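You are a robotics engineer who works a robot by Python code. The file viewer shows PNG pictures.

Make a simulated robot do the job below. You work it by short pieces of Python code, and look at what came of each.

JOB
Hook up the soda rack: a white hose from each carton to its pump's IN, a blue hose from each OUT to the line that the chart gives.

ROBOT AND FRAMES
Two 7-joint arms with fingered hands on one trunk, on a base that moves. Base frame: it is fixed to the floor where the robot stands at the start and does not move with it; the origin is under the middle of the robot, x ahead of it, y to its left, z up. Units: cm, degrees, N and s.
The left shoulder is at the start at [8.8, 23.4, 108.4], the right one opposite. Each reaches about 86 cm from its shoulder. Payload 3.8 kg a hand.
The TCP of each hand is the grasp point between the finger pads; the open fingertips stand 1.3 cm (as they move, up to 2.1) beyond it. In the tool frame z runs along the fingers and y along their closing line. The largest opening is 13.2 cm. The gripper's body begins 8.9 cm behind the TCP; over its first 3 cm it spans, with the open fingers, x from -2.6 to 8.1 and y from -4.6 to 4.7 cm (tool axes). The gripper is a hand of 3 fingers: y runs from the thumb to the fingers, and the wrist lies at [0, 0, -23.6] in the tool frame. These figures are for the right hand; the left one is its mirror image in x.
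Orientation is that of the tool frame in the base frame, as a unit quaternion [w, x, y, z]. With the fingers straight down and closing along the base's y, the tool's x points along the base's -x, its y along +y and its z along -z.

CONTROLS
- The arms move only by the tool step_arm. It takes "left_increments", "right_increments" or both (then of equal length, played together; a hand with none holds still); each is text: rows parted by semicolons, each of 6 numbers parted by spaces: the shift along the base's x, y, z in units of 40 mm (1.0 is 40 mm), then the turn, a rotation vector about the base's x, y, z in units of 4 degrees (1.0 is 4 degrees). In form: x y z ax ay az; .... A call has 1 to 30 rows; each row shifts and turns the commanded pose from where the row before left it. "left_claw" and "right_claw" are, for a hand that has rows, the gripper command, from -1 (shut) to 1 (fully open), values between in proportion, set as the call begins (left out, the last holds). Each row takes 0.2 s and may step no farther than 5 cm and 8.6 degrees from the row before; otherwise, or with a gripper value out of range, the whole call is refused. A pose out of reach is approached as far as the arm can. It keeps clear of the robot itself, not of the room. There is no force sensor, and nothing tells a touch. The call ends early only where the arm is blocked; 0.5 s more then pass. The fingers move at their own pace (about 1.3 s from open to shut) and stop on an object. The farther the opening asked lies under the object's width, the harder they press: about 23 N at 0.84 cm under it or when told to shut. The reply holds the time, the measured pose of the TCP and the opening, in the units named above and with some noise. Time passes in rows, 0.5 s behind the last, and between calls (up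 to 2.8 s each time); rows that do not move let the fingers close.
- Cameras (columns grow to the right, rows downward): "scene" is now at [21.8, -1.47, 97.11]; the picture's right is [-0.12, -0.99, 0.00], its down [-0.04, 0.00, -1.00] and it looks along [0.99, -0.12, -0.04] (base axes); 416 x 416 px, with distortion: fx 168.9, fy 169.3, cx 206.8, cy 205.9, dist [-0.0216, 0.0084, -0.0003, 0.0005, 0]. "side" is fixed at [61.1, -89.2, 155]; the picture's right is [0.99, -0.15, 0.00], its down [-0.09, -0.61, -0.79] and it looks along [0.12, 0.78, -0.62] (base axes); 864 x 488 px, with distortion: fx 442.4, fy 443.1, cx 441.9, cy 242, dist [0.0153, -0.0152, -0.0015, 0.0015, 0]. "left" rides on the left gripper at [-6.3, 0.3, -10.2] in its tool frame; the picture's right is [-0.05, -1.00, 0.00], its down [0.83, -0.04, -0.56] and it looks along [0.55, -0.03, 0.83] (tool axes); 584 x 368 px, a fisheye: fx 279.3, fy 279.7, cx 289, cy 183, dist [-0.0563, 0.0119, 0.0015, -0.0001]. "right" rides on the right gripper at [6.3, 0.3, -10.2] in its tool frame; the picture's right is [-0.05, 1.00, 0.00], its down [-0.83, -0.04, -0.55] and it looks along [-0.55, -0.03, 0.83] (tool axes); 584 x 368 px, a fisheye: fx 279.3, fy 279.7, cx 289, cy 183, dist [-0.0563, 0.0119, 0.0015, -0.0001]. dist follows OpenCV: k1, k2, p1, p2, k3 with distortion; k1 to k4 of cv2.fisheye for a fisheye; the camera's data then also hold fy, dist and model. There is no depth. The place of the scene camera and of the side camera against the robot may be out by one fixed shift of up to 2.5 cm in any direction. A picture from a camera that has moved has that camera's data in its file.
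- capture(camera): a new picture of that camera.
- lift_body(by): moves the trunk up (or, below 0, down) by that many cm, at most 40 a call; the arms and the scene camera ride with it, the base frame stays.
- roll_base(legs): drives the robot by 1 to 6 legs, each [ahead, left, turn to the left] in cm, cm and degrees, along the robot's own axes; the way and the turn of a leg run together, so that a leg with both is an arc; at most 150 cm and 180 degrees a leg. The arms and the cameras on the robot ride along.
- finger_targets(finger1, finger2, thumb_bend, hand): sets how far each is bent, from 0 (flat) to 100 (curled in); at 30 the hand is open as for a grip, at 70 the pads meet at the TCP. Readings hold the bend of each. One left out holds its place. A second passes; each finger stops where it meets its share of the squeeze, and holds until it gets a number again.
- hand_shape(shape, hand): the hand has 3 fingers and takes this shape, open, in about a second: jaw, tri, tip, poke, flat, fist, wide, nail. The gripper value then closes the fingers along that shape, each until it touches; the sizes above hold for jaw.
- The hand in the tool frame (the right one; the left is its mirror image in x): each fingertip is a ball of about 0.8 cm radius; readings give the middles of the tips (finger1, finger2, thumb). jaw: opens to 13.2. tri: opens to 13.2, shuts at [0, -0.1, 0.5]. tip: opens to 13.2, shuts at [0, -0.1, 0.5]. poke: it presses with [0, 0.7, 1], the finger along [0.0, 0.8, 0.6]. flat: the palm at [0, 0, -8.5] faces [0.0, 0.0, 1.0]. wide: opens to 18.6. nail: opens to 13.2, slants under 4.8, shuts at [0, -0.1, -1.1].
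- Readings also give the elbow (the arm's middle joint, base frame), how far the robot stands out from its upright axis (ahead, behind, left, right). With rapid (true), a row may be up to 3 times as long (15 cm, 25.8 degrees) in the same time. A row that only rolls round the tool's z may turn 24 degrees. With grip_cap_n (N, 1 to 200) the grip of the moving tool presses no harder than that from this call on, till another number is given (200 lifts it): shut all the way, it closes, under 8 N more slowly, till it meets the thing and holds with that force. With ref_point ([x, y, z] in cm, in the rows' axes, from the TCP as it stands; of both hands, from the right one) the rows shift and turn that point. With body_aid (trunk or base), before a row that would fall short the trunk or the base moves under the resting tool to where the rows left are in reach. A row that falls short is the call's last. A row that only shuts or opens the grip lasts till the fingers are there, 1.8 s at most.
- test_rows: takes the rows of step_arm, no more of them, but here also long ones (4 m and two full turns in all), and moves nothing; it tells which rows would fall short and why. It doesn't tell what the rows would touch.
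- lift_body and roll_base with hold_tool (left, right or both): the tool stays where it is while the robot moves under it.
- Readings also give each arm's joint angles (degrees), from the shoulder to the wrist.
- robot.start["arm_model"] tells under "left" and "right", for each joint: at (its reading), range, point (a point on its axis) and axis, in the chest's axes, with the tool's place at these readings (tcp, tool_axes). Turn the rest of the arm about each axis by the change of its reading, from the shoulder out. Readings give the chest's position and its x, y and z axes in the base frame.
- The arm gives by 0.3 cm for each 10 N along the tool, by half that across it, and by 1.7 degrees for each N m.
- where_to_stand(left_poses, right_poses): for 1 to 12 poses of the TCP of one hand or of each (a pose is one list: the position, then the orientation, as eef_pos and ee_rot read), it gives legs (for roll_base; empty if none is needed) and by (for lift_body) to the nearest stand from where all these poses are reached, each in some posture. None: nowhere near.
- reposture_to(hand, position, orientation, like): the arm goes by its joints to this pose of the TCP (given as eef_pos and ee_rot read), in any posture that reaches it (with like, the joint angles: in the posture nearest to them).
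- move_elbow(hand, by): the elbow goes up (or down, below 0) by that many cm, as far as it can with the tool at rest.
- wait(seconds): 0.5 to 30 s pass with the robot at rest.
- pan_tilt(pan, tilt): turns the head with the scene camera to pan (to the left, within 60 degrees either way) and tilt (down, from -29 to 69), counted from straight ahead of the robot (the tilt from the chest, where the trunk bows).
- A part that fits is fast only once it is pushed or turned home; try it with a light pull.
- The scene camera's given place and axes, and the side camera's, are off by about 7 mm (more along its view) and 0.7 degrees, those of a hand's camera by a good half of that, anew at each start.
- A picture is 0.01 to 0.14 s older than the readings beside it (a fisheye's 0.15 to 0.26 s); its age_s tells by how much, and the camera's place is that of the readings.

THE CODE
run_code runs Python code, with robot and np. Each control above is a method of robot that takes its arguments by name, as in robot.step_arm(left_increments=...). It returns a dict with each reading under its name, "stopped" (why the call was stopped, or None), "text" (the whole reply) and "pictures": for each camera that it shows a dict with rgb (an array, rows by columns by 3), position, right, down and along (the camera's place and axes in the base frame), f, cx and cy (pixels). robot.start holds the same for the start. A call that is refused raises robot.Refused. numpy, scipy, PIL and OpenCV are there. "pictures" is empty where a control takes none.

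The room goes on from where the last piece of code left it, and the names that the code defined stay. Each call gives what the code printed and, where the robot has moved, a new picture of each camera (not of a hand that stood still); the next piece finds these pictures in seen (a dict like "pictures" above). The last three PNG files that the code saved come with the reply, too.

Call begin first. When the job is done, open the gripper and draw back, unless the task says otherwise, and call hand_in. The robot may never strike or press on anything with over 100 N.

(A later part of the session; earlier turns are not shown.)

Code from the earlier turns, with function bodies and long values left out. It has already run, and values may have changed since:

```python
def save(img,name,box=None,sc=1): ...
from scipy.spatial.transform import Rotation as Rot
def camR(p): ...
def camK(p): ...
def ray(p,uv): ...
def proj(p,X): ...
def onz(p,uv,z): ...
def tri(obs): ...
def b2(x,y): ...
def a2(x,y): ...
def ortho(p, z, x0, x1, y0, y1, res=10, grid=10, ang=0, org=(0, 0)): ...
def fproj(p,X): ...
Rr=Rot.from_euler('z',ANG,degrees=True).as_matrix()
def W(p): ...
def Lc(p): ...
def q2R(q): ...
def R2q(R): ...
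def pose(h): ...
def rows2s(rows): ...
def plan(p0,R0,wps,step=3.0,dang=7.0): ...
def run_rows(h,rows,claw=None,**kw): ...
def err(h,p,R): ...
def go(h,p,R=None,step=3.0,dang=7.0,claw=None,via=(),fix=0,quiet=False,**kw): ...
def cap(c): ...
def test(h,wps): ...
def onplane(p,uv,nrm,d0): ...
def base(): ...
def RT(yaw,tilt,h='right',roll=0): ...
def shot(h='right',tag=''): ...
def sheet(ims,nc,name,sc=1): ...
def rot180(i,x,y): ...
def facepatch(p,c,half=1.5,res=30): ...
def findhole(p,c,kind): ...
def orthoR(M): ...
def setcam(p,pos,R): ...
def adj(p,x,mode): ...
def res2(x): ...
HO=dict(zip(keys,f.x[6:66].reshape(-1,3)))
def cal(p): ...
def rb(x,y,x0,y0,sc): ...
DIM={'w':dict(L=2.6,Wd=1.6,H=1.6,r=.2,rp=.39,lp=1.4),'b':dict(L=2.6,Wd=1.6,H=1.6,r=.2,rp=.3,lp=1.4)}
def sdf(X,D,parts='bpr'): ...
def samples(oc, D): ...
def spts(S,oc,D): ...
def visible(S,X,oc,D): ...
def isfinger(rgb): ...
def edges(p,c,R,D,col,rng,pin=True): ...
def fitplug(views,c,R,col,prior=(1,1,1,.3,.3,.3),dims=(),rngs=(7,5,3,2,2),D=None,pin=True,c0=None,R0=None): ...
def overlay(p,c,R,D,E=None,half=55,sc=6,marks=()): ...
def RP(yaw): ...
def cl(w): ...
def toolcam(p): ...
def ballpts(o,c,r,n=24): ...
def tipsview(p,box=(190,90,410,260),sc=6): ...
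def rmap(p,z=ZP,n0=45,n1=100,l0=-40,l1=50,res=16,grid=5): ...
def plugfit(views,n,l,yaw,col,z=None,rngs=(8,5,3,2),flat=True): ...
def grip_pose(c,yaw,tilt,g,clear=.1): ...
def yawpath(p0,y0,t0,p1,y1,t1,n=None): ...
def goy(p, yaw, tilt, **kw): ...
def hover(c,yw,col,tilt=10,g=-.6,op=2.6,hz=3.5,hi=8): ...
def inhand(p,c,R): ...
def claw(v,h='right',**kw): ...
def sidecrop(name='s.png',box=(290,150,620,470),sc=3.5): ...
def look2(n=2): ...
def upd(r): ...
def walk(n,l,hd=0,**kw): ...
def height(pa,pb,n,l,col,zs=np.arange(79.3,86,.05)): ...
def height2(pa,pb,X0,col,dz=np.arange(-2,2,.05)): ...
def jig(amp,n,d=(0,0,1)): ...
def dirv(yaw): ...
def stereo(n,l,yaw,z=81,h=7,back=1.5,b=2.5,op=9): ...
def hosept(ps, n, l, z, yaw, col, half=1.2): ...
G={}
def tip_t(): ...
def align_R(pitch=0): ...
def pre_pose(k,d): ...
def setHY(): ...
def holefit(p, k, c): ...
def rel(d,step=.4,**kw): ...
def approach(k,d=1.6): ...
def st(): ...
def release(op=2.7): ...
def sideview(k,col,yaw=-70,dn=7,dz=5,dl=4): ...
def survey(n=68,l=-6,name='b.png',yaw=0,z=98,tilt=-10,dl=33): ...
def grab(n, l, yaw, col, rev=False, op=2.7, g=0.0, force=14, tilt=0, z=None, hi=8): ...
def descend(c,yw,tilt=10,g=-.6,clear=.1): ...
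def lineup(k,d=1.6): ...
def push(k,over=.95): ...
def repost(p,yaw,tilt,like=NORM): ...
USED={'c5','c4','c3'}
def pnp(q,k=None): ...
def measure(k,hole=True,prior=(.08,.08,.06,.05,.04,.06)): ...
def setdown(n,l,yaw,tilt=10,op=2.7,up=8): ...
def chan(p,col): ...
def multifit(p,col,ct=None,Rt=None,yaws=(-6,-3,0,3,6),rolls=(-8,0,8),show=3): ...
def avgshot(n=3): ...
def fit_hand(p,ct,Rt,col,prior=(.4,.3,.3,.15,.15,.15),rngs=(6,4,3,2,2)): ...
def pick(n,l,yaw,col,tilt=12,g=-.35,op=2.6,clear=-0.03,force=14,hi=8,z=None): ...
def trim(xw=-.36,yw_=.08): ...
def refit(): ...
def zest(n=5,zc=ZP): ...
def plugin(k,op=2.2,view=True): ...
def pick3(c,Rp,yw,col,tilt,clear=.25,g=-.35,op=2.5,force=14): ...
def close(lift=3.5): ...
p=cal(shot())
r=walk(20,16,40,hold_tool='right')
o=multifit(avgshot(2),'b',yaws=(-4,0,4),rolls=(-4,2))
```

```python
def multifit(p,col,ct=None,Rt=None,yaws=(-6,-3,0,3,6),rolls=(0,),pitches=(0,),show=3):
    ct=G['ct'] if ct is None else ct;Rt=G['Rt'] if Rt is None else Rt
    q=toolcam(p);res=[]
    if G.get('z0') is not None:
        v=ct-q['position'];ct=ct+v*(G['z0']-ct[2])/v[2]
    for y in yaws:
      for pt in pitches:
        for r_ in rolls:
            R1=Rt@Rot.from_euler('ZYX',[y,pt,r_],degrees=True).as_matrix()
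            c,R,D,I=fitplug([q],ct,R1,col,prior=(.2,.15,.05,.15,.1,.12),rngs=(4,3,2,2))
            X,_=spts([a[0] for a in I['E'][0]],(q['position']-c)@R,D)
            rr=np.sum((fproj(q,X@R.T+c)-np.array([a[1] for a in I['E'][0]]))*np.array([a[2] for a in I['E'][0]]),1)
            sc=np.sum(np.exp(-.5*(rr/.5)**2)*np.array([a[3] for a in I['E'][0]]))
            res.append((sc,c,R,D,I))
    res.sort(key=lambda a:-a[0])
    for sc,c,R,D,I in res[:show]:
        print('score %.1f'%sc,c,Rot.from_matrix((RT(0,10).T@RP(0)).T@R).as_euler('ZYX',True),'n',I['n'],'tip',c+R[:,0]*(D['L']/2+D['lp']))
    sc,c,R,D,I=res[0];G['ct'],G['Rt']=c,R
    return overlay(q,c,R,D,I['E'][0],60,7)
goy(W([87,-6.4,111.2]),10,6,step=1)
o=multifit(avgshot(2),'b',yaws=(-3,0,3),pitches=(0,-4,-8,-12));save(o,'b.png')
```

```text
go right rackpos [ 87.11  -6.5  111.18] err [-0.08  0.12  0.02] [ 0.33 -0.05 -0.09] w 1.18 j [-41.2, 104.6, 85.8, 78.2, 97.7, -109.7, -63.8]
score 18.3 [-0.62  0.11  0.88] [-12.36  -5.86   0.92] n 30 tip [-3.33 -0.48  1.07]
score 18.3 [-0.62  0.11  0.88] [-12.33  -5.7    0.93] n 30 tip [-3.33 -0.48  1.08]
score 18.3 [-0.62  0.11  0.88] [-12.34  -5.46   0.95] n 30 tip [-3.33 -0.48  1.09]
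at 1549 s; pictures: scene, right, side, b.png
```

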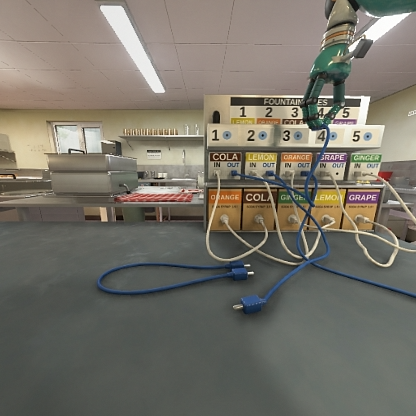

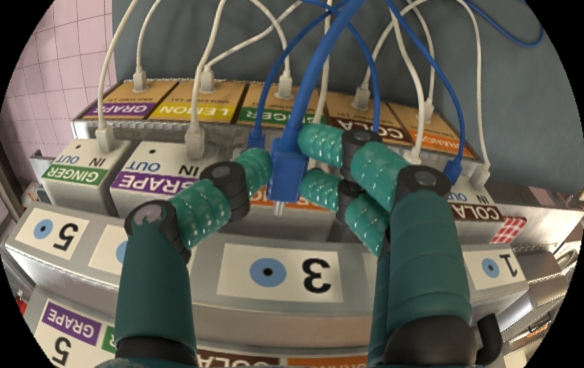

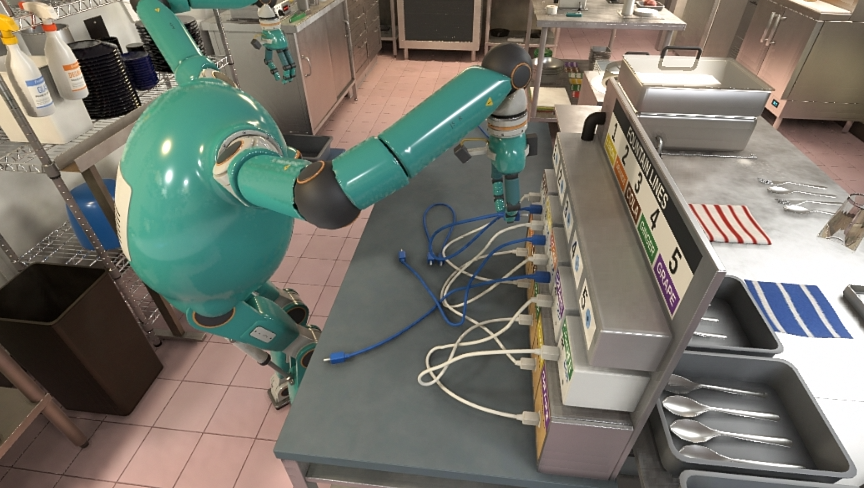

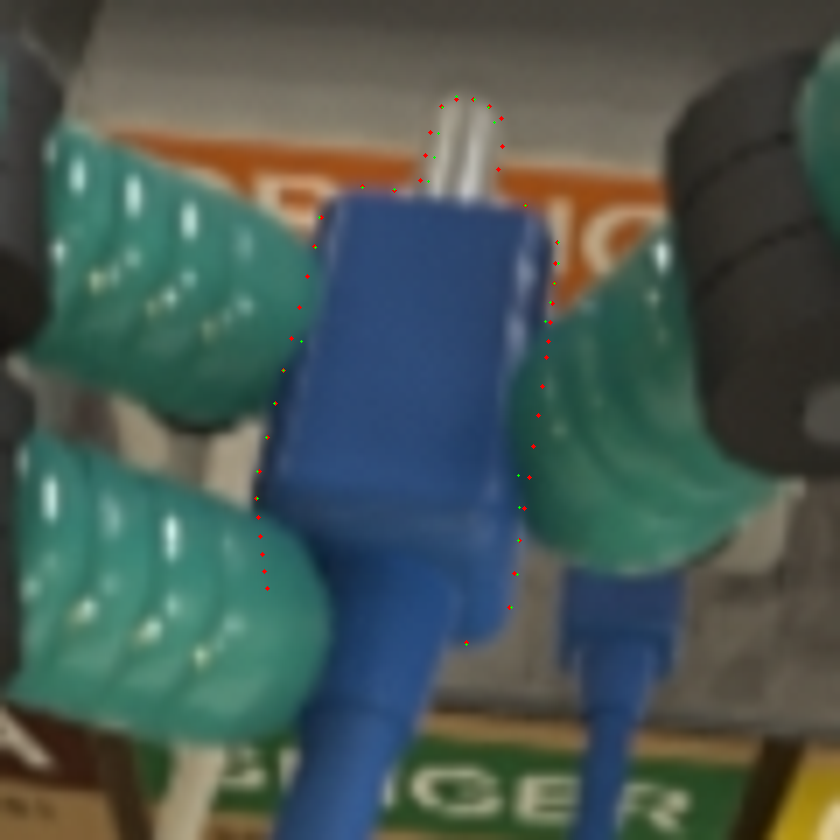

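```python
e=lineup('l3');print(e);save(G['im'],'b.png')
t=robot.test_rows(right_increments=rows2s([np.r_[W([4.2,0,0])/4/2,0,0,0]]*2));print(t['text'][:200])
```

```text
in hand [-0.62  0.12  0.9 ] ypr [-12.07  -6.52   0.86] n 30 rms 0.23 tip [-3.33 -0.46  1.06]
go right rackpos [ 92.28  -6.65 110.79] err [ 0.13 -0.06  0.12] [-0.2  -0.05 -0.1 ] w 1.18 j [-43.9, 115.4, 80.7, 55.4, 99.9, -107.1, -78.4]
in hand [-0.61  0.13  0.9 ] ypr [-11.83  -6.65   0.61] n 32 rms 0.25 tip [-3.33 -0.44  1.05]
pnp ['l1', 'o4', 'l4', 'o5', 'l3'] shift [0.02 0.09 0.04] res 0.03
tip - hole [-1.73  0.06 -0.07] axis yaw 0.2 pitch 0.2 w 1.18
in hand [-0.63  0.12  0.89] ypr [-11.73  -6.46   0.39] n 32 rms 0.26 tip [-3.35 -0.44  1.06]
pnp ['l1', 'o4', 'l4', 'o5', 'l3'] shift [-0.1   0.05 -0.06] res 0.04
tip - hole [-1.31 -0.04  0.02] axis yaw 0.3 pitch -0.1 w 1.18
[-1.31 -0.04  0.02]
every row is in reach
right fingertips at the last pose, as now bent (base frame): [[90.9, -29.6, 110.3], [93.3, -29.8, 110.4], [92.0, -32.4, 110.4]]
at 1553 s; pictures: scene, right, side, b.png
```

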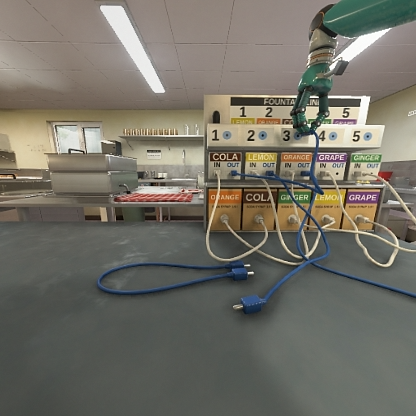

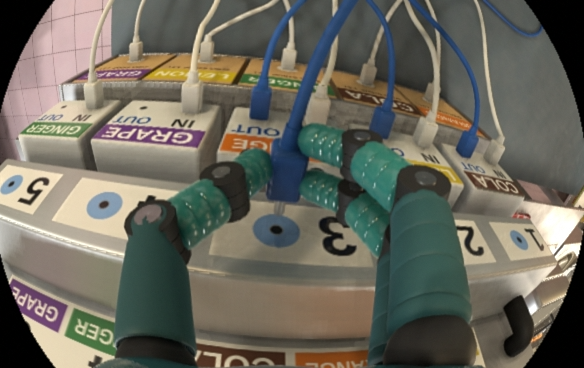

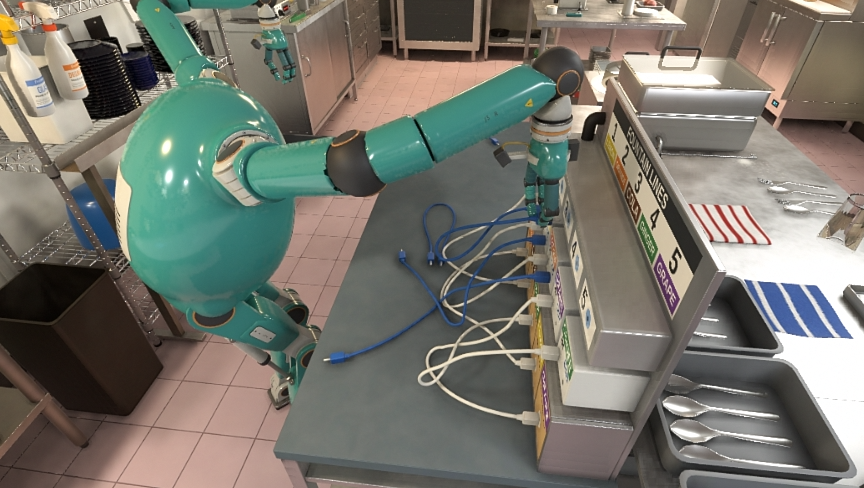

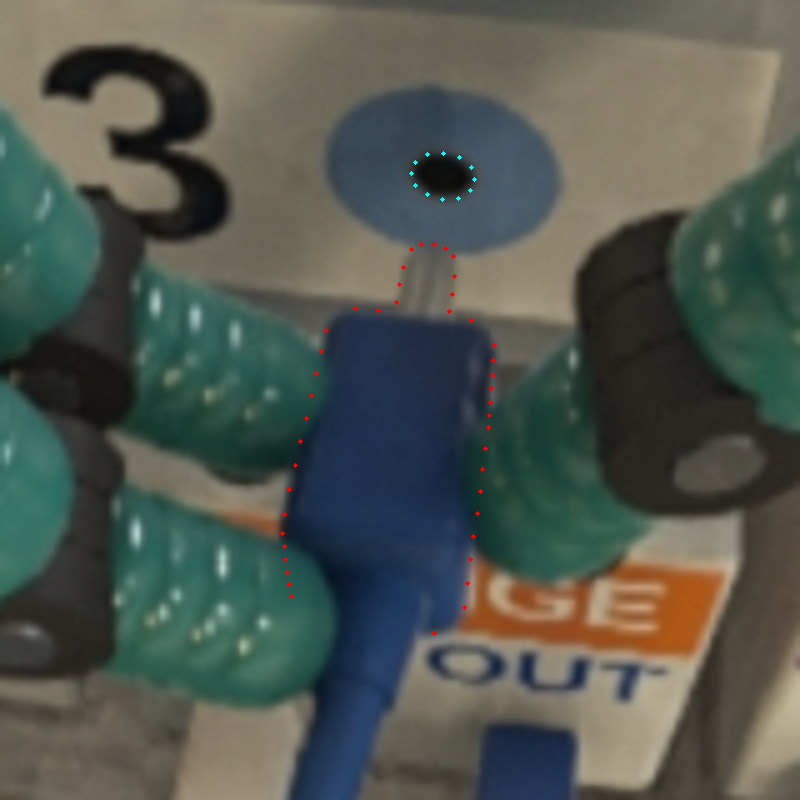

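```python
ok=push('l3');print(ok)
if ok:
    USED.add('l3');release(2.3)
```

```text
in hand [-0.58  0.16  0.9 ] ypr [-11.54  -6.13   0.12] n 19 rms 0.26 tip [-3.3  -0.39  1.08]
pnp ['l1', 'o4', 'l4'] shift [-0.04 -0.02 -0.02] res 0.02
tip - hole [ 0.73  0.08 -0.04] axis yaw 0.4 pitch -0.5 w 1.15
tcp [ 95.54  -6.8  110.98] tilt 3.01 cam [ 88.79  -7.98 120.89] w 1.12
in hand [-0.51  0.2   0.89] ypr [-12.48  -6.26  -0.37] n 13 rms 0.22 tip [-3.22 -0.4   1.06]
pnp ['l4'] shift [0.08 0.02 0.04] res 0.01
tip - hole [1.39 0.04 0.03] axis yaw -0.2 pitch -0.9 w 1.12
tcp [ 95.42  -6.62 110.77] tilt 3.83 cam [ 88.52  -7.96 120.77] w 1.11
in hand [-0.51  0.15  0.9 ] ypr [-12.26  -6.29  -0.54] n 13 rms 0.25 tip [-3.22 -0.44  1.07]
pnp ['l1', 'o4', 'l4'] shift [ 0.02  0.06 -0.18] res 0.04
tip - hole [ 1.2  -0.01 -0.14] axis yaw -0.3 pitch 0.1 w 1.1
tcp [ 95.56  -6.75 110.94] tilt 2.98 cam [ 88.88  -7.99 120.89] w 1.05
depth in / home / pulled 0.73 1.39 1.2
True
at 1567 s; pictures: scene, right, side, c.png
```

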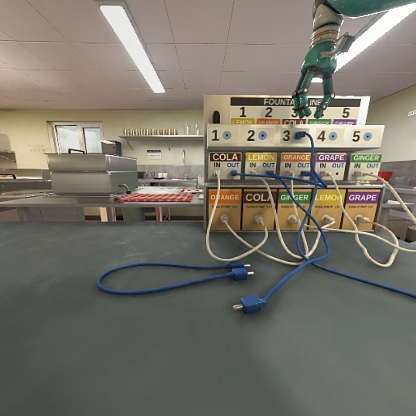

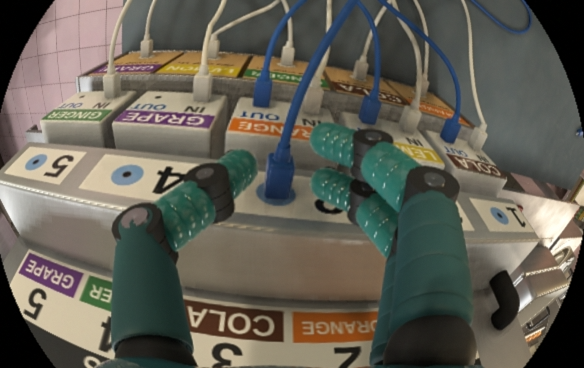

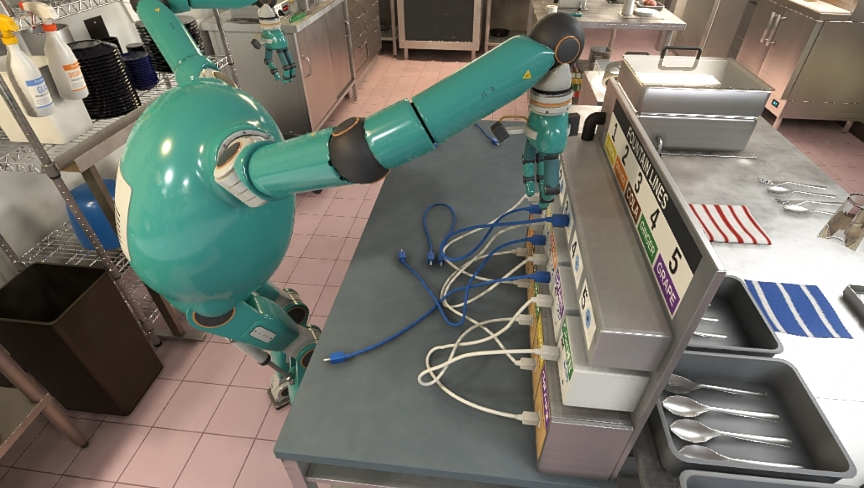

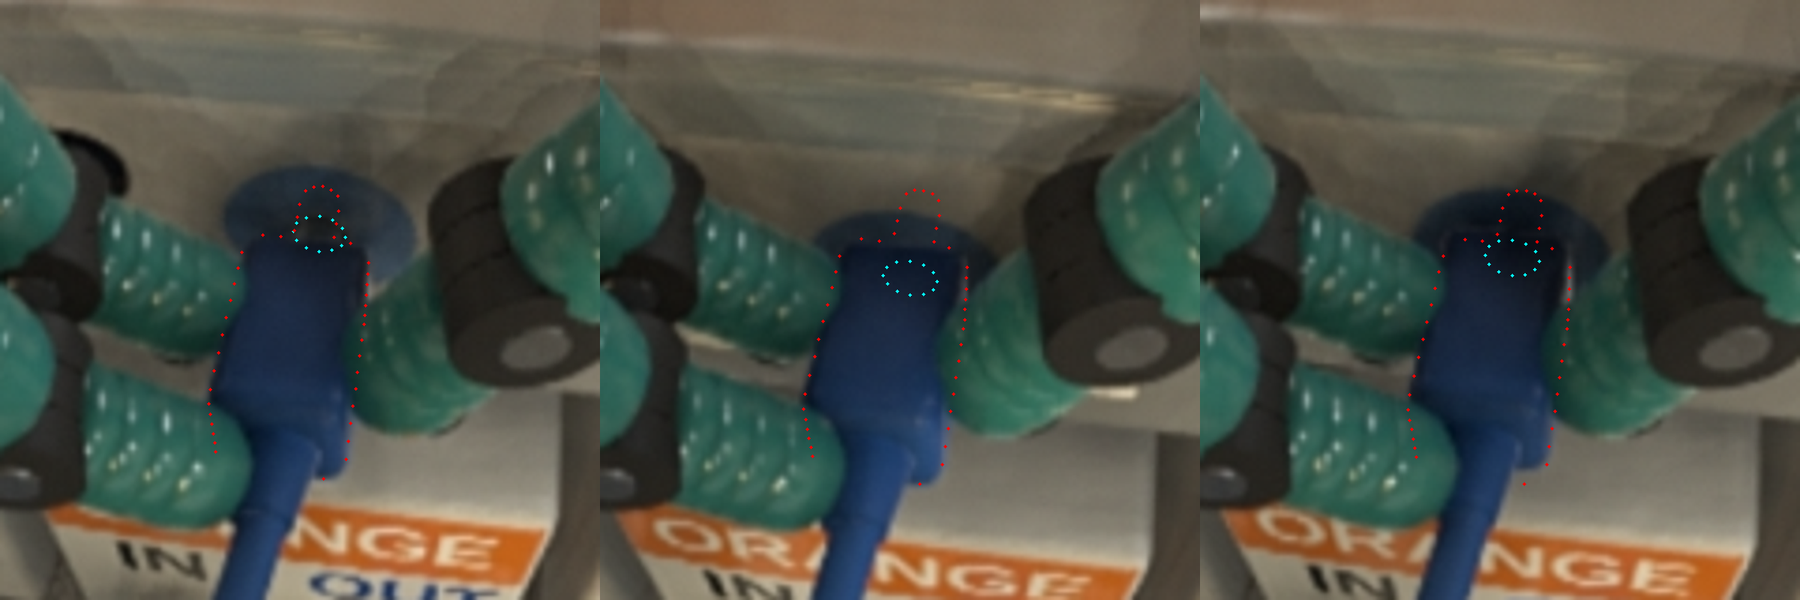

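```python
def sideview(k,col,yaw=-70,dn=7,dz=5,dl=4,tilt=10):
    h=HO[k];goy(W([h[0]-dn,h[1]-dl*np.sign(yaw),h[2]+dz]),yaw,tilt,quiet=True,claw=cl(7))
    p=cal(shot());D=DIM[col]
    c,R,D,I=fitplug([p],W(h-[D['L']/2,0,0]),RP(0),col,prior=(.6,.03,.03,.3,.05,.05),pin=False,rngs=(5,4,3,2))
    print('seat',k,'gap %.2f'%(h[0]-Lc(c)[0]-D['L']/2),Lc(c)-h,Rot.from_matrix(Rr.T@R).as_euler('ZYX',True),'n',I['n'],'rms %.2f'%I['rms'])
    return overlay(p,c,R,D,I['E'][0],50,7)
goy(W([89,-4,115]),0,20,quiet=True)
o=sideview('l3','b',yaw=-50,dn=8,dz=5,dl=6,tilt=22);save(o,'a.png')
```

```text
seat l3 gap -0.03 [-1.33 -0.02  0.02] [ 0.35 -0.29  3.52] n 22 rms 0.31
at 1571 s; pictures: scene, right, side, a.png
```

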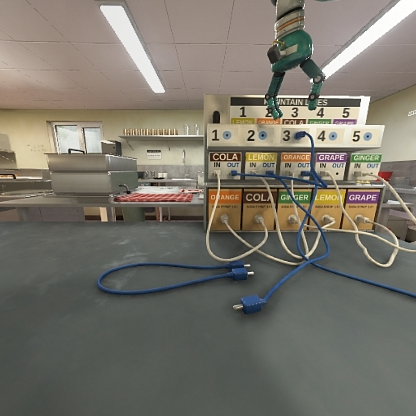

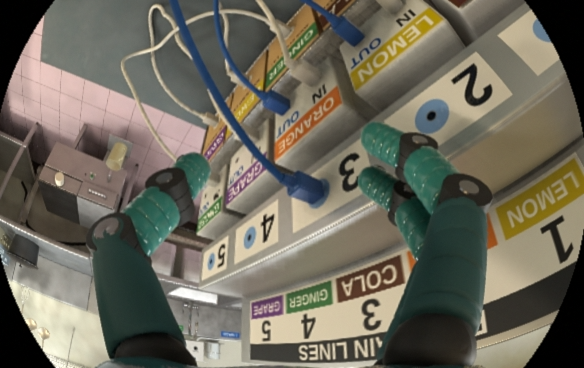

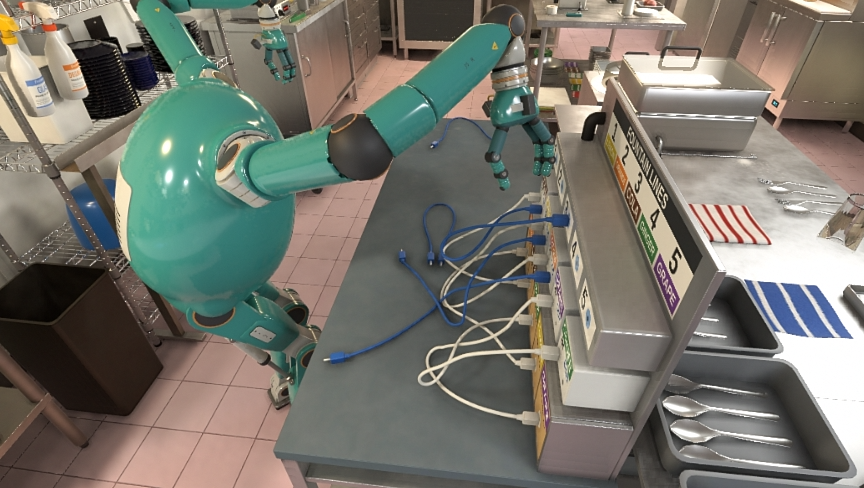

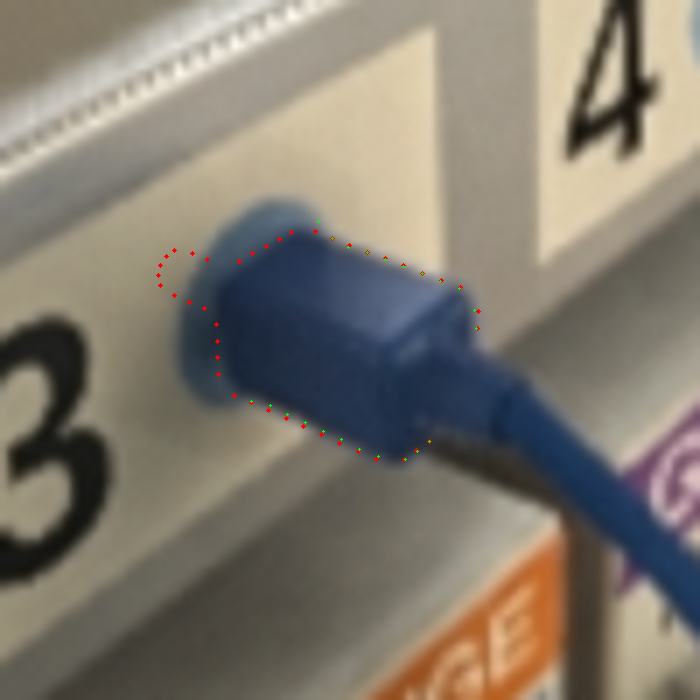

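```python
goy(W([84,8,118]),0,28,quiet=True,claw=cl(2.6))
r=walk(13,32,25);print(r['stopped'])
print(r['right_joint angles'])
goy(W([64,22,108]),20,15);
goy(W([61,17,93]),45,0,claw=cl(9));p=cal(shot())
save(rmap(p,n0=52,n1=80,l0=0,l1=34,res=30),'b.png')
```

```text
base (array([13.24, 32.37]), 25.1) hand [ 72.55   7.98 118.1 ]
None
[-23.2, 114.7, 79.6, 99.4, 91.0, -105.8, -25.4]
go right rackpos [ 64.03  22.   108.01] err [-0.03  0.01 -0.01] [ 0.23 -0.16  0.13] w 2.6 j [-27.0, 120.9, 73.8, 116.1, 108.9, -87.5, -35.3]
go right rackpos [61.08 16.61 92.93] err [0.02 0.39 0.07] [-0.08 -0.14 -0.19] w 8.8 j [-38.8, 117.2, 59.2, 121.7, 105.7, -75.4, -65.7]
at 1580 s; pictures: scene, right, left, side, b.png
```

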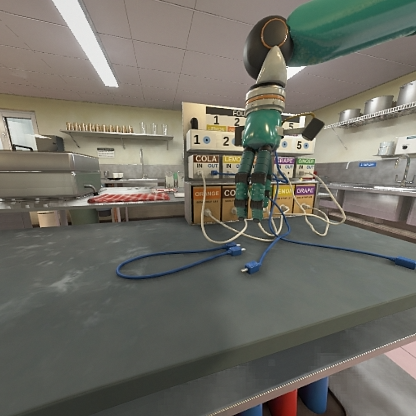

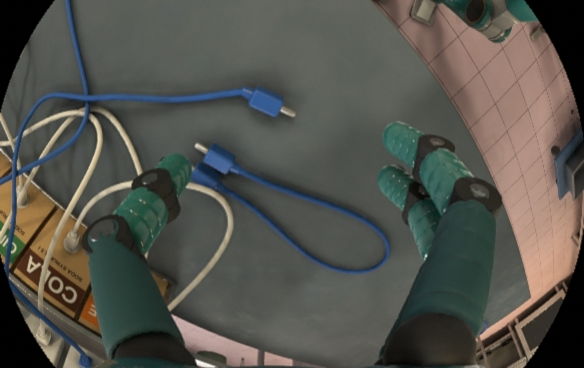

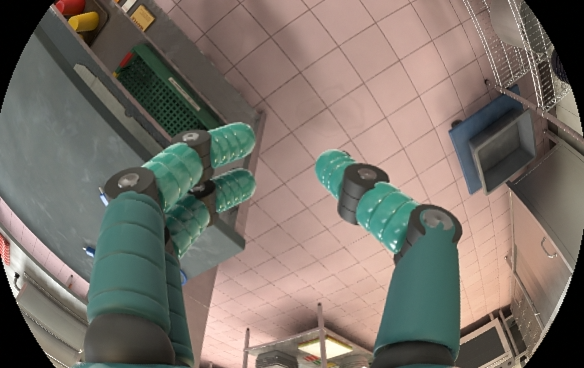

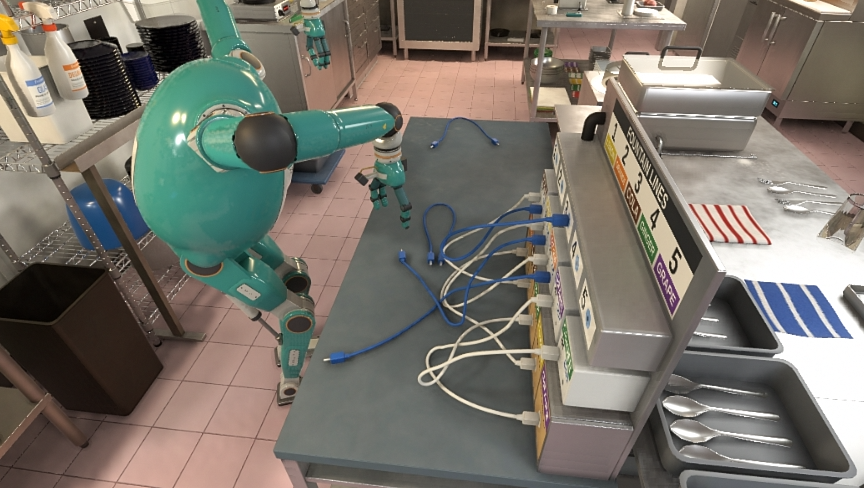

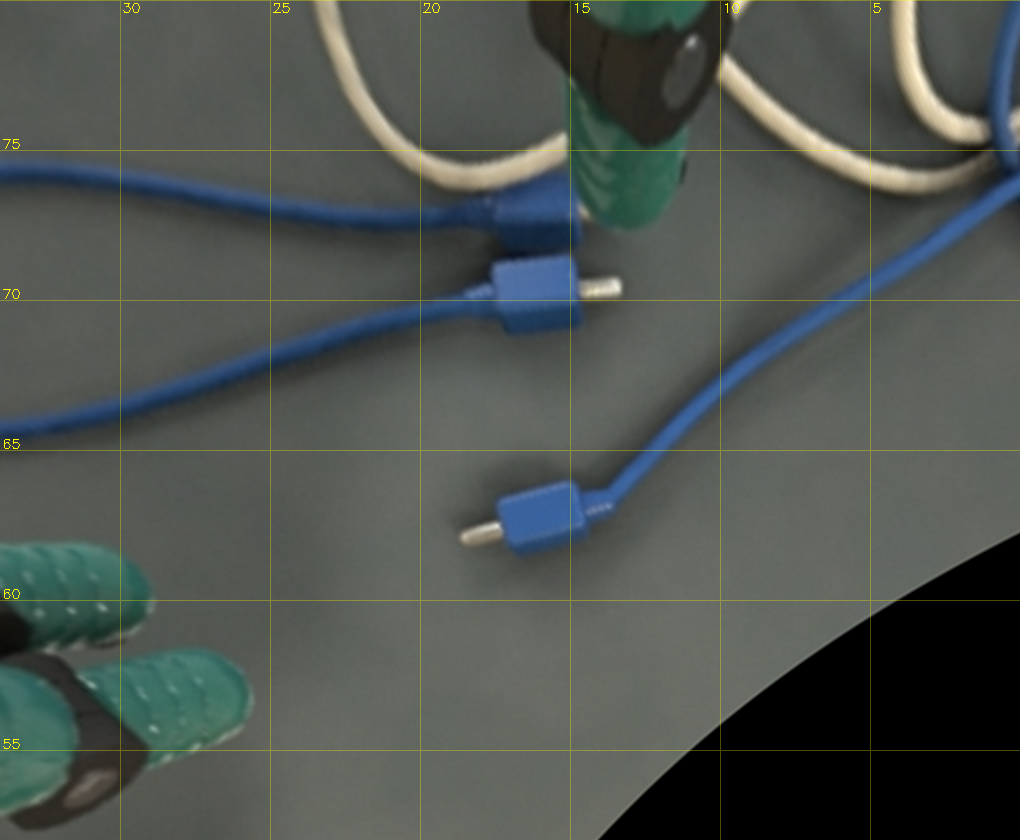

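```python
pick(62.7,16.0,103,'b',tilt=14)
z1=zest(1);print(G['z0'])
sheet(G['ov'],2,'a.png')
```

```text
go right rackpos [63.38 13.91 84.57] err [-0.08  0.22 -0.23] [-0.05  0.04 -0.06] w 2.63 j [-46.2, 113.2, 46.1, 113.7, 111.7, -52.6, -145.5]
plug [62.8  15.92 79.96] [105.11   0.74   1.79] n 43 rms 0.15
down: err [-0.09  0.04 -0.04]
expected [-0.41  0.09  0.93]
in hand [-0.34  0.22  0.94] ypr [-1.38  5.86  0.16] n 41 rms 0.17 tip [-3.01  0.15  1.7 ]
in hand [-0.34  0.22  0.94] ypr [-1.4   6.26  0.1 ] n 41 rms 0.17 tip [-3.01  0.15  1.72]
in hand [-0.36  0.08  0.94] ypr [-1.52  6.16 -0.43] n 41 rms 0.18 tip [-3.03  0.    1.71]
z in hand [1.02] 1.02
0.9392822524758416
at 1589 s; pictures: scene, right, side, a.png
```

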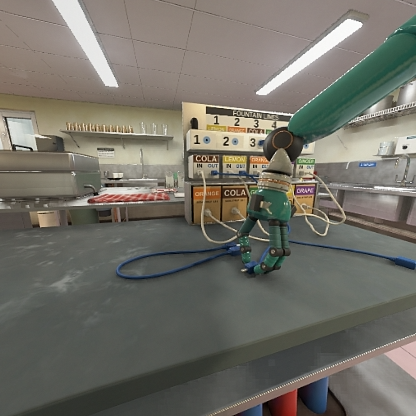

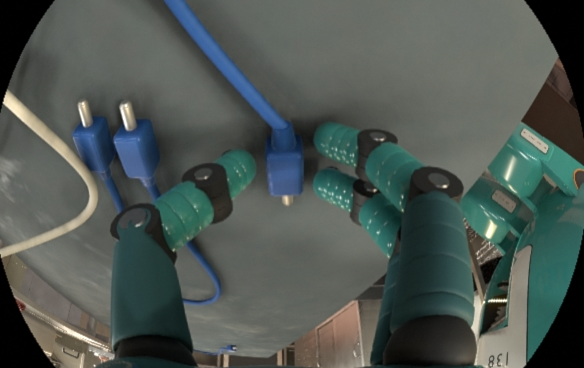

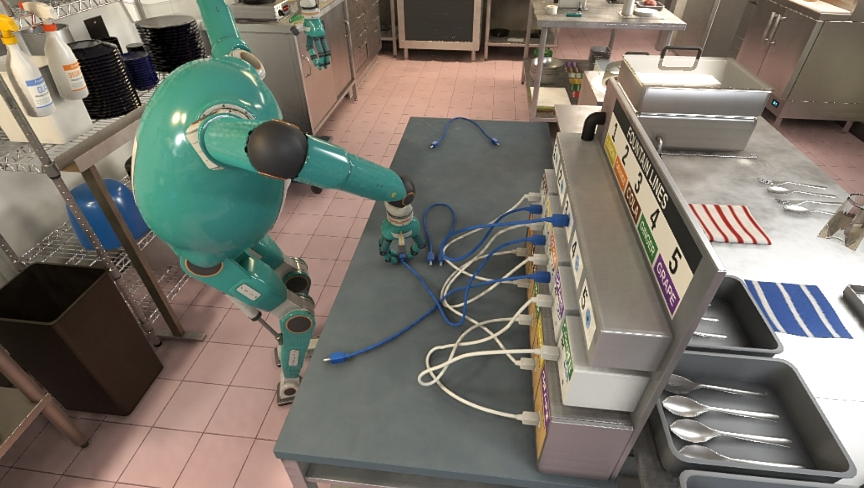

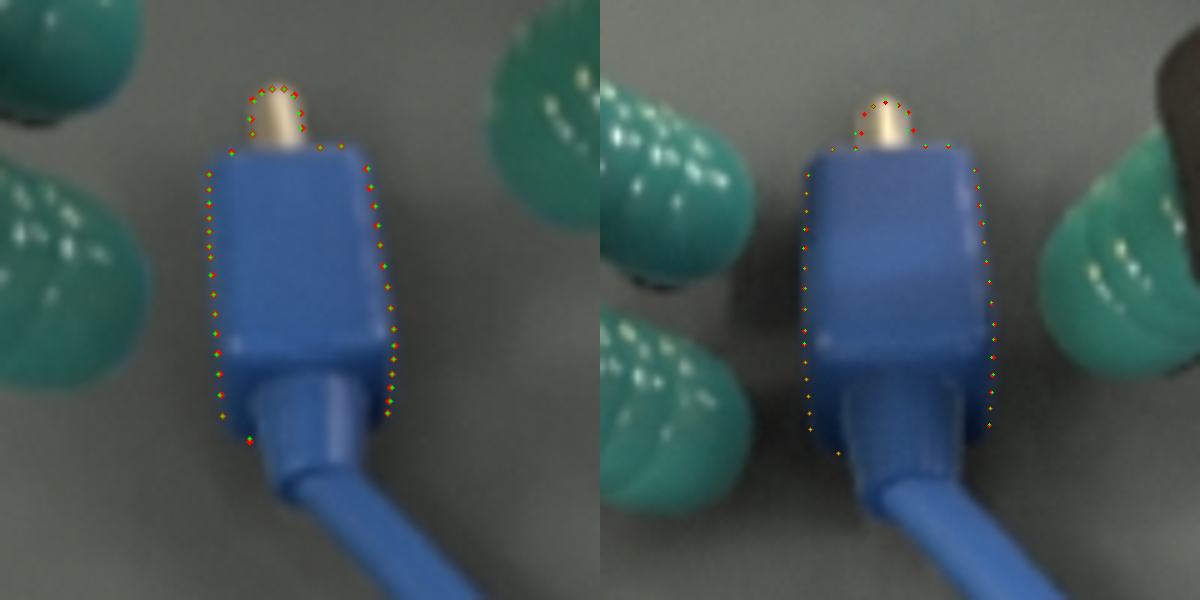

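```python
G['z0']=.95
close(4)
ims=[]
goy(W([63,15,96]),80,14,step=2,quiet=True)
goy(W([68,16,107]),35,20,step=1.5);ims.append(cap('scene')['rgb'])
goy(W([77,17,112]),5,22,step=1.2);ims.append(cap('scene')['rgb'])
goy(W([83,17,112]),0,18,step=1.2);ims.append(cap('scene')['rgb'])
sheet([i[40:280,160:400] for i in ims],3,'b.png',2.4)
```

```text
w 1.39
score 17.6 [-0.46  0.03  0.97] [-3.56  5.2  -2.33] n 32 tip [-3.14 -0.14  1.69]
w 1.39
in hand [-0.44  0.04  0.95] ypr [-3.44  4.41 -1.49] n 30 rms 0.22 tip [-3.13 -0.13  1.65]
go right rackpos [ 68.21  15.99 107.13] err [-0.21  0.06 -0.13] [ 0.09  0.03 -0.16] w 1.38 j [-21.8, 108.5, 65.3, 113.4, 105.6, -83.5, -64.2]
go right rackpos [ 77.06  16.95 111.92] err [-0.05  0.06  0.08] [ 0.15  0.31 -0.1 ] w 1.34 j [-24.3, 125.3, 64.5, 92.4, 102.1, -85.0, -41.8]
go right rackpos [ 82.87  17.05 112.04] err [ 0.12 -0.08 -0.04] [-0.29 -0.22  0.15] w 1.31 j [-31.3, 137.1, 62.4, 69.0, 109.6, -84.7, -50.3]
at 1600 s; pictures: scene, right, side, a.png, b.png
```

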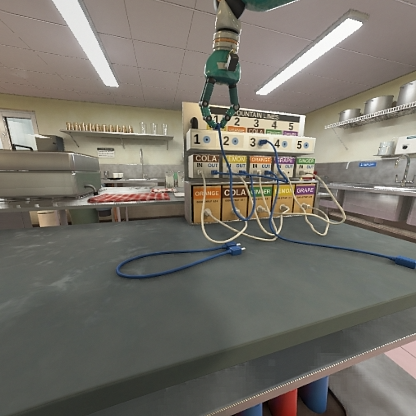

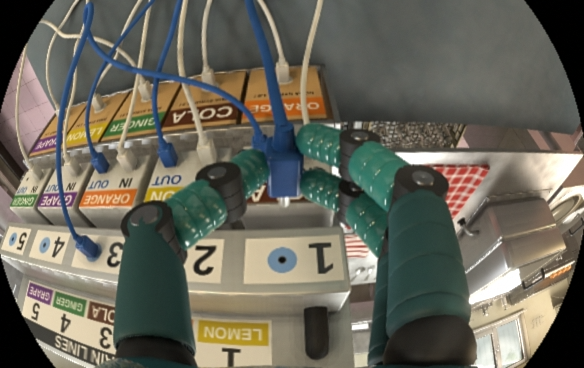

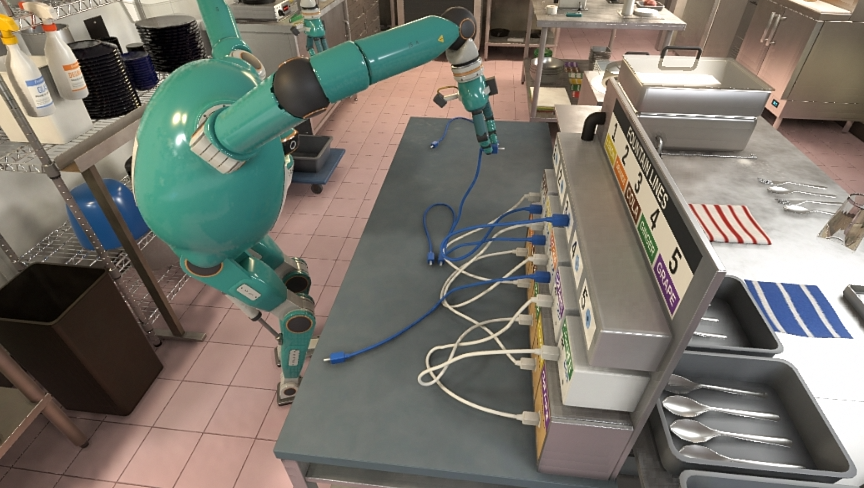

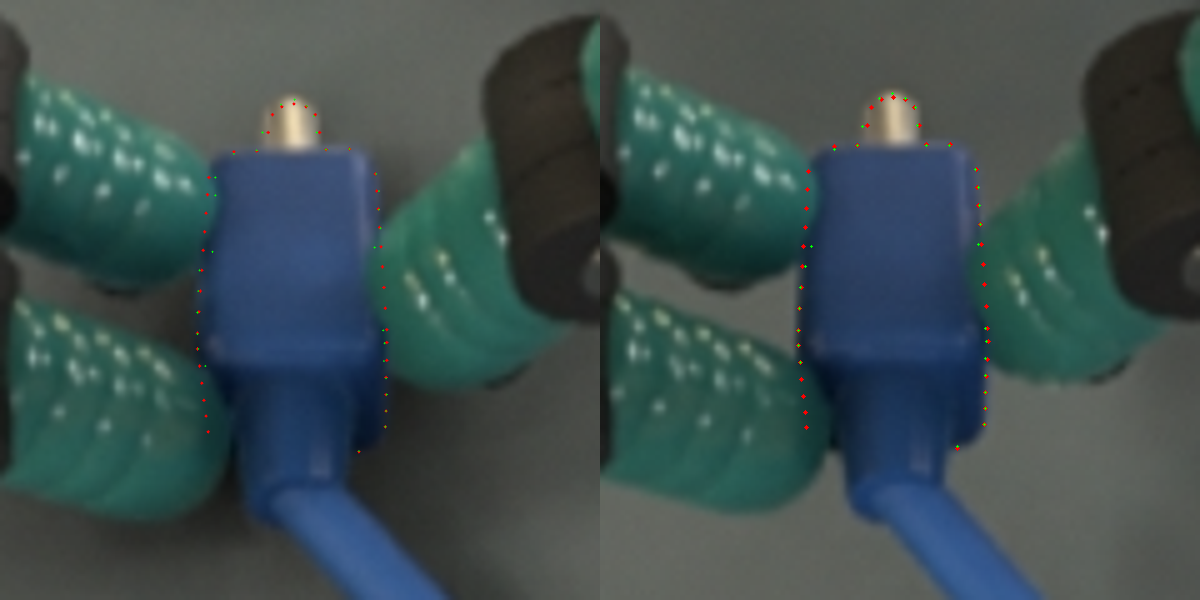

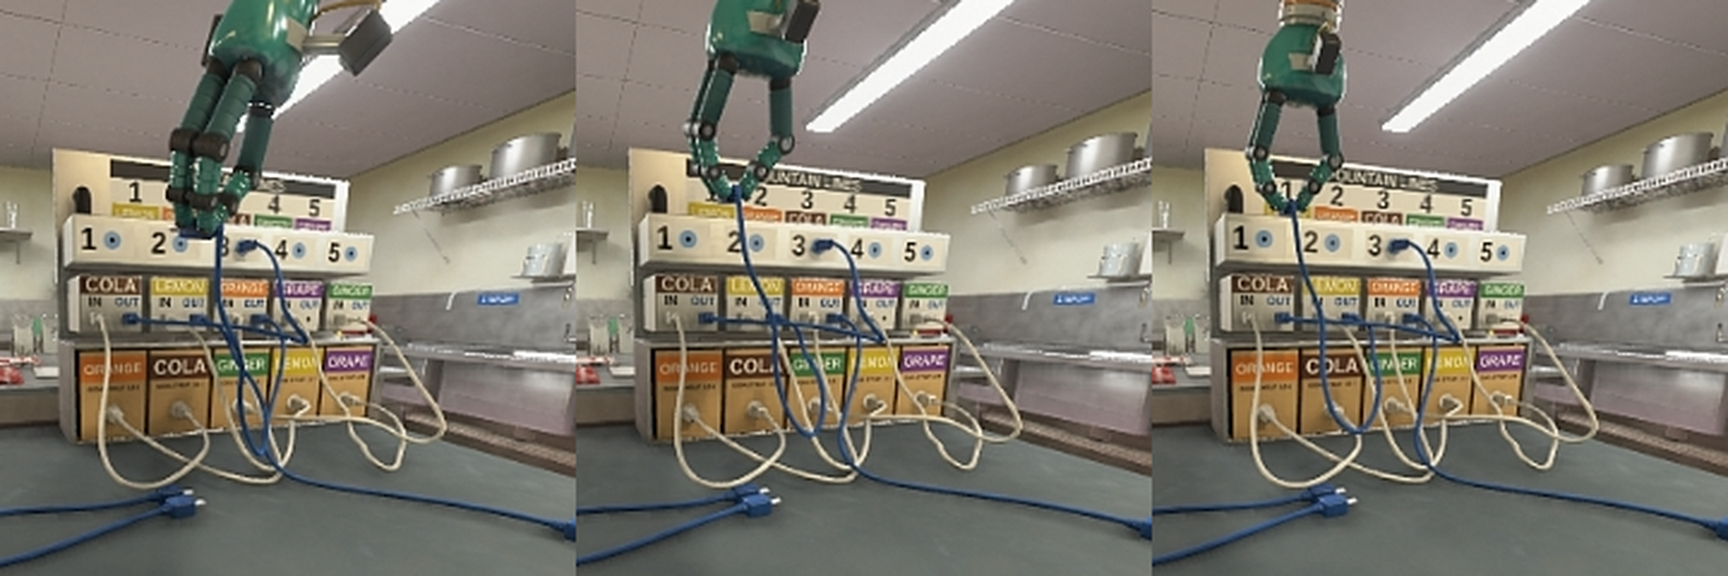

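```python
r=walk(19.5,38,25,hold_tool='right');print(r['stopped'])
r=walk(20,38,40,hold_tool='right');print(r['stopped'])
goy(W([87,16,111.4]),3,12,step=1.2)
o=multifit(avgshot(2),'b',yaws=(-4,0,4),pitches=(0,-4,-8));save(o,'a.png')
e=lineup('l1');print(e);save(G['im'],'b.png')
t=robot.test_rows(right_increments=rows2s([np.r_[W([4.2,0,0])/4/2,0,0,0]]*2));print(t['text'][:200])
```

```text
base (array([19.  , 37.63]), 24.9) hand [ 82.87  17.02 112.08]
None
base (array([20.44, 38.09]), 39.9) hand [ 82.99  17.12 111.91]
None
go right rackpos [ 87.07  15.82 111.37] err [-0.03  0.19  0.03] [-0.32  0.04  0.16] w 1.3 j [-15.5, 99.8, 66.3, 86.5, 91.5, -110.9, -52.7]
score 20.8 [-0.47  0.03  0.94] [-4.16  3.17 -1.72] n 28 tip [-3.17 -0.17  1.58]
score 20.7 [-0.46  0.03  0.94] [-4.15  3.12 -1.8 ] n 28 tip [-3.17 -0.17  1.57]
score 20.7 [-0.46  0.03  0.95] [-4.18  2.84 -1.68] n 28 tip [-3.17 -0.17  1.56]
in hand [-0.49  0.03  0.95] ypr [-4.15  3.28 -2.05] n 31 rms 0.17 tip [-3.18 -0.17  1.59]
go right rackpos [ 92.55  16.09 110.69] err [-0.17 -0.13  0.15] [-0.   -0.34  0.09] w 1.36 j [-16.0, 107.4, 59.0, 72.6, 93.5, -102.5, -61.9]
in hand [-0.48  0.01  0.95] ypr [-3.81  2.99 -1.66] n 30 rms 0.20 tip [-3.18 -0.18  1.57]
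pnp ['l1'] shift [ 0.05 -0.14  0.07] res 0.02
tip - hole [-1.49  0.18 -0.2 ] axis yaw 0.3 pitch 0.2 w 1.36
in hand [-0.48  0.01  0.95] ypr [-3.83  2.75 -1.37] n 31 rms 0.18 tip [-3.19 -0.18  1.56]
pnp ['l1'] shift [-0.01  0.06 -0.02] res 0.01
tip - hole [-1.51 -0.03  0.02] axis yaw 0.2 pitch 0.4 w 1.36
[-1.51 -0.03  0.02]
every row is in reach
right fingertips at the last pose, as now bent (base frame): [[96.8, -7.7, 110.2], [99.1, -8.1, 110.7], [97.5, -10.7, 110.6]]
at 1612 s; pictures: scene, right, left, side, a.png, b.png
```

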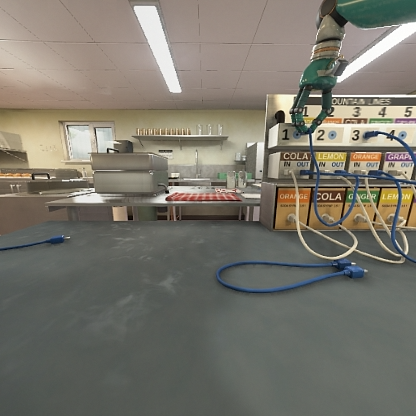

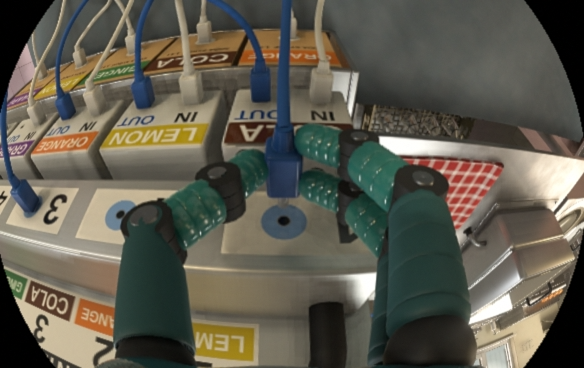

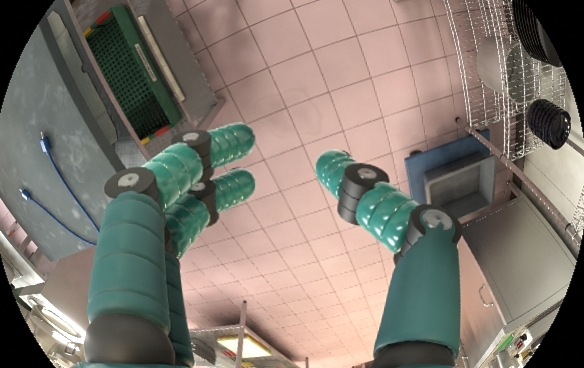

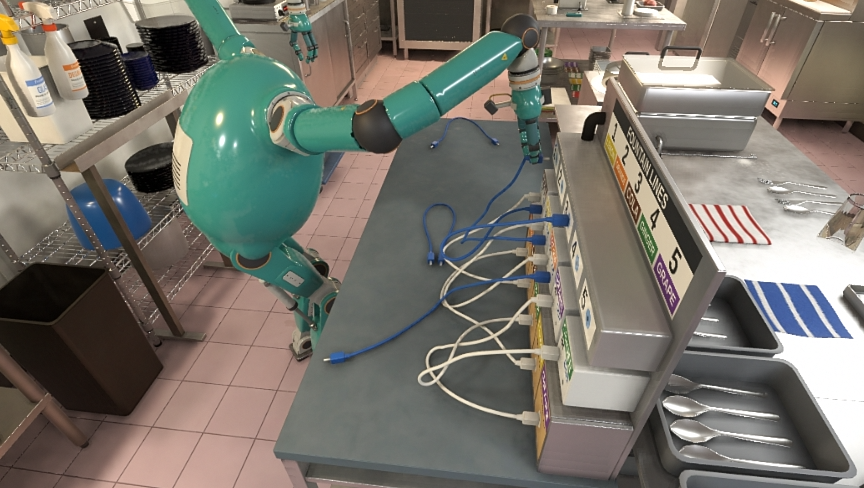

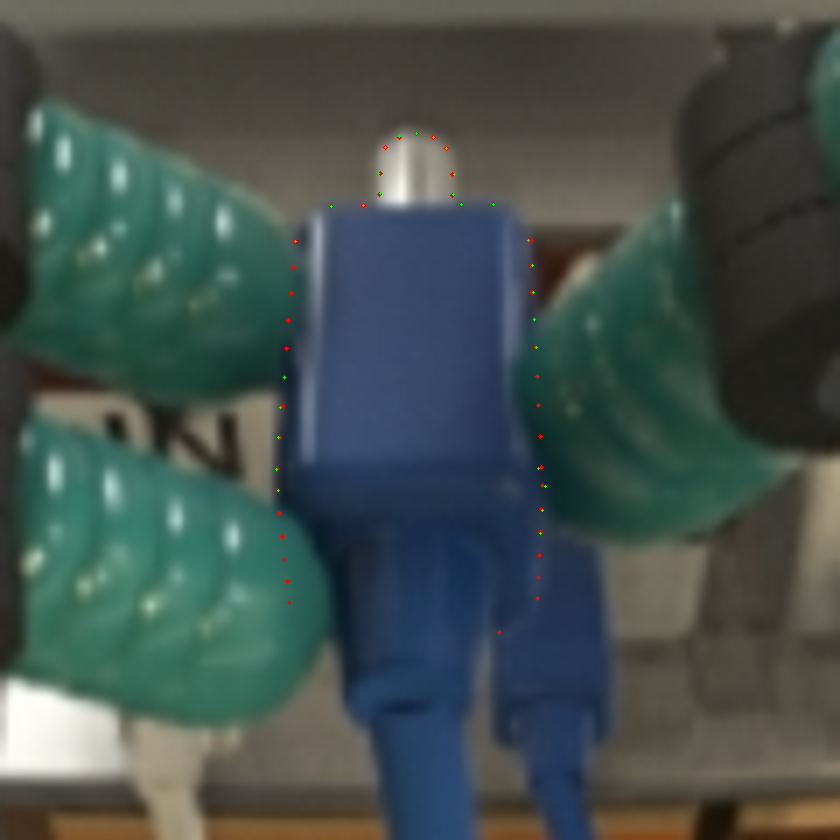

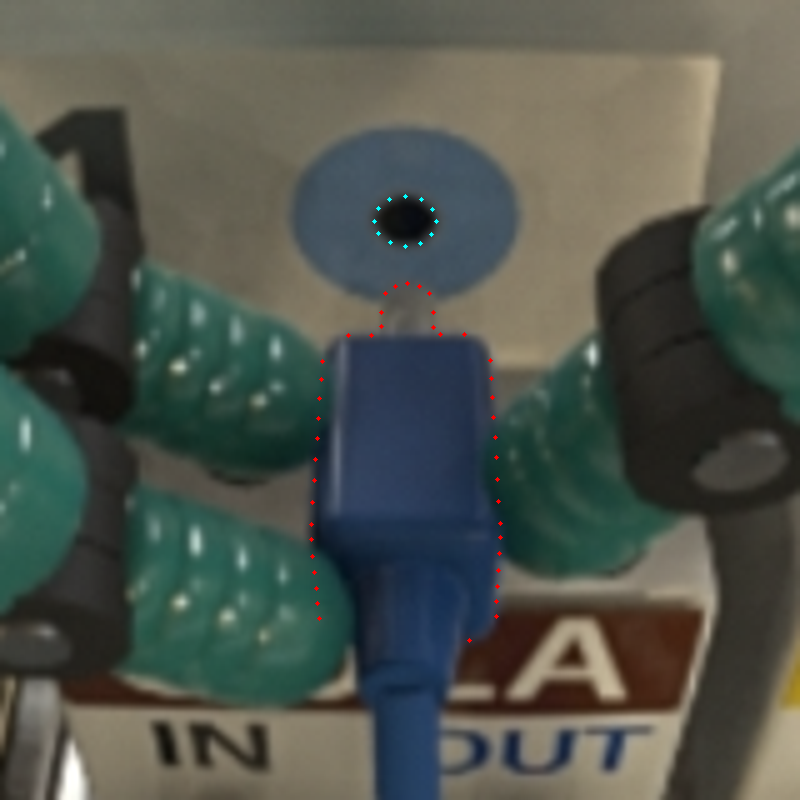

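```python
ok=push('l1');print(ok)
if ok:
    USED.add('l1');release(2.4)
    goy(W([89,18,115]),0,20,quiet=True)
    o=sideview('l1','b',yaw=-50,dn=8,dz=5,dl=6,tilt=22);save(o,'a.png')
```

```text
in hand [-0.46  0.05  0.94] ypr [-3.94  2.53 -1.43] n 16 rms 0.26 tip [-3.17 -0.14  1.55]
pnp ['l2'] shift [-0.04  0.05 -0.11] res 0.02
tip - hole [ 0.81 -0.07  0.08] axis yaw 0.2 pitch 0.4 w 1.36
tcp [ 95.59  15.93 111.01] tilt 12.46 cam [ 87.45  15.73 119.57] w 1.36
in hand [-0.48  0.01  0.95] ypr [-3.86  2.41 -2.55] n 18 rms 0.26 tip [-3.19 -0.18  1.54]
pnp ['l2'] shift [-0.06 -0.08  0.03] res 0.02
tip - hole [ 1.73 -0.05  0.1 ] axis yaw 0.3 pitch 0.1 w 1.36
tcp [ 95.35  15.84 110.98] tilt 13.39 cam [ 86.74  15.68 119.5 ] w 1.19
in hand [-0.6   0.04  0.98] ypr [-5.07  2.15 -1.91] n 17 rms 0.22 tip [-3.31 -0.21  1.56]
pnp ['l2'] shift [-0.07 -0.   -0.08] res 0.01
tip - hole [ 1.24 -0.01  0.13] axis yaw -0.9 pitch 1.2 w 1.15
tcp [ 95.4   15.99 111.14] tilt 12.45 cam [ 86.93  15.67 119.71] w 1.14
depth in / home / pulled 0.81 1.73 1.24
True
seat l1 gap 0.08 [-1.44  0.01 -0.02] [-0.33 -1.16  9.  ] n 28 rms 0.30
at 1631 s; pictures: scene, right, side, c.png, a.png
```

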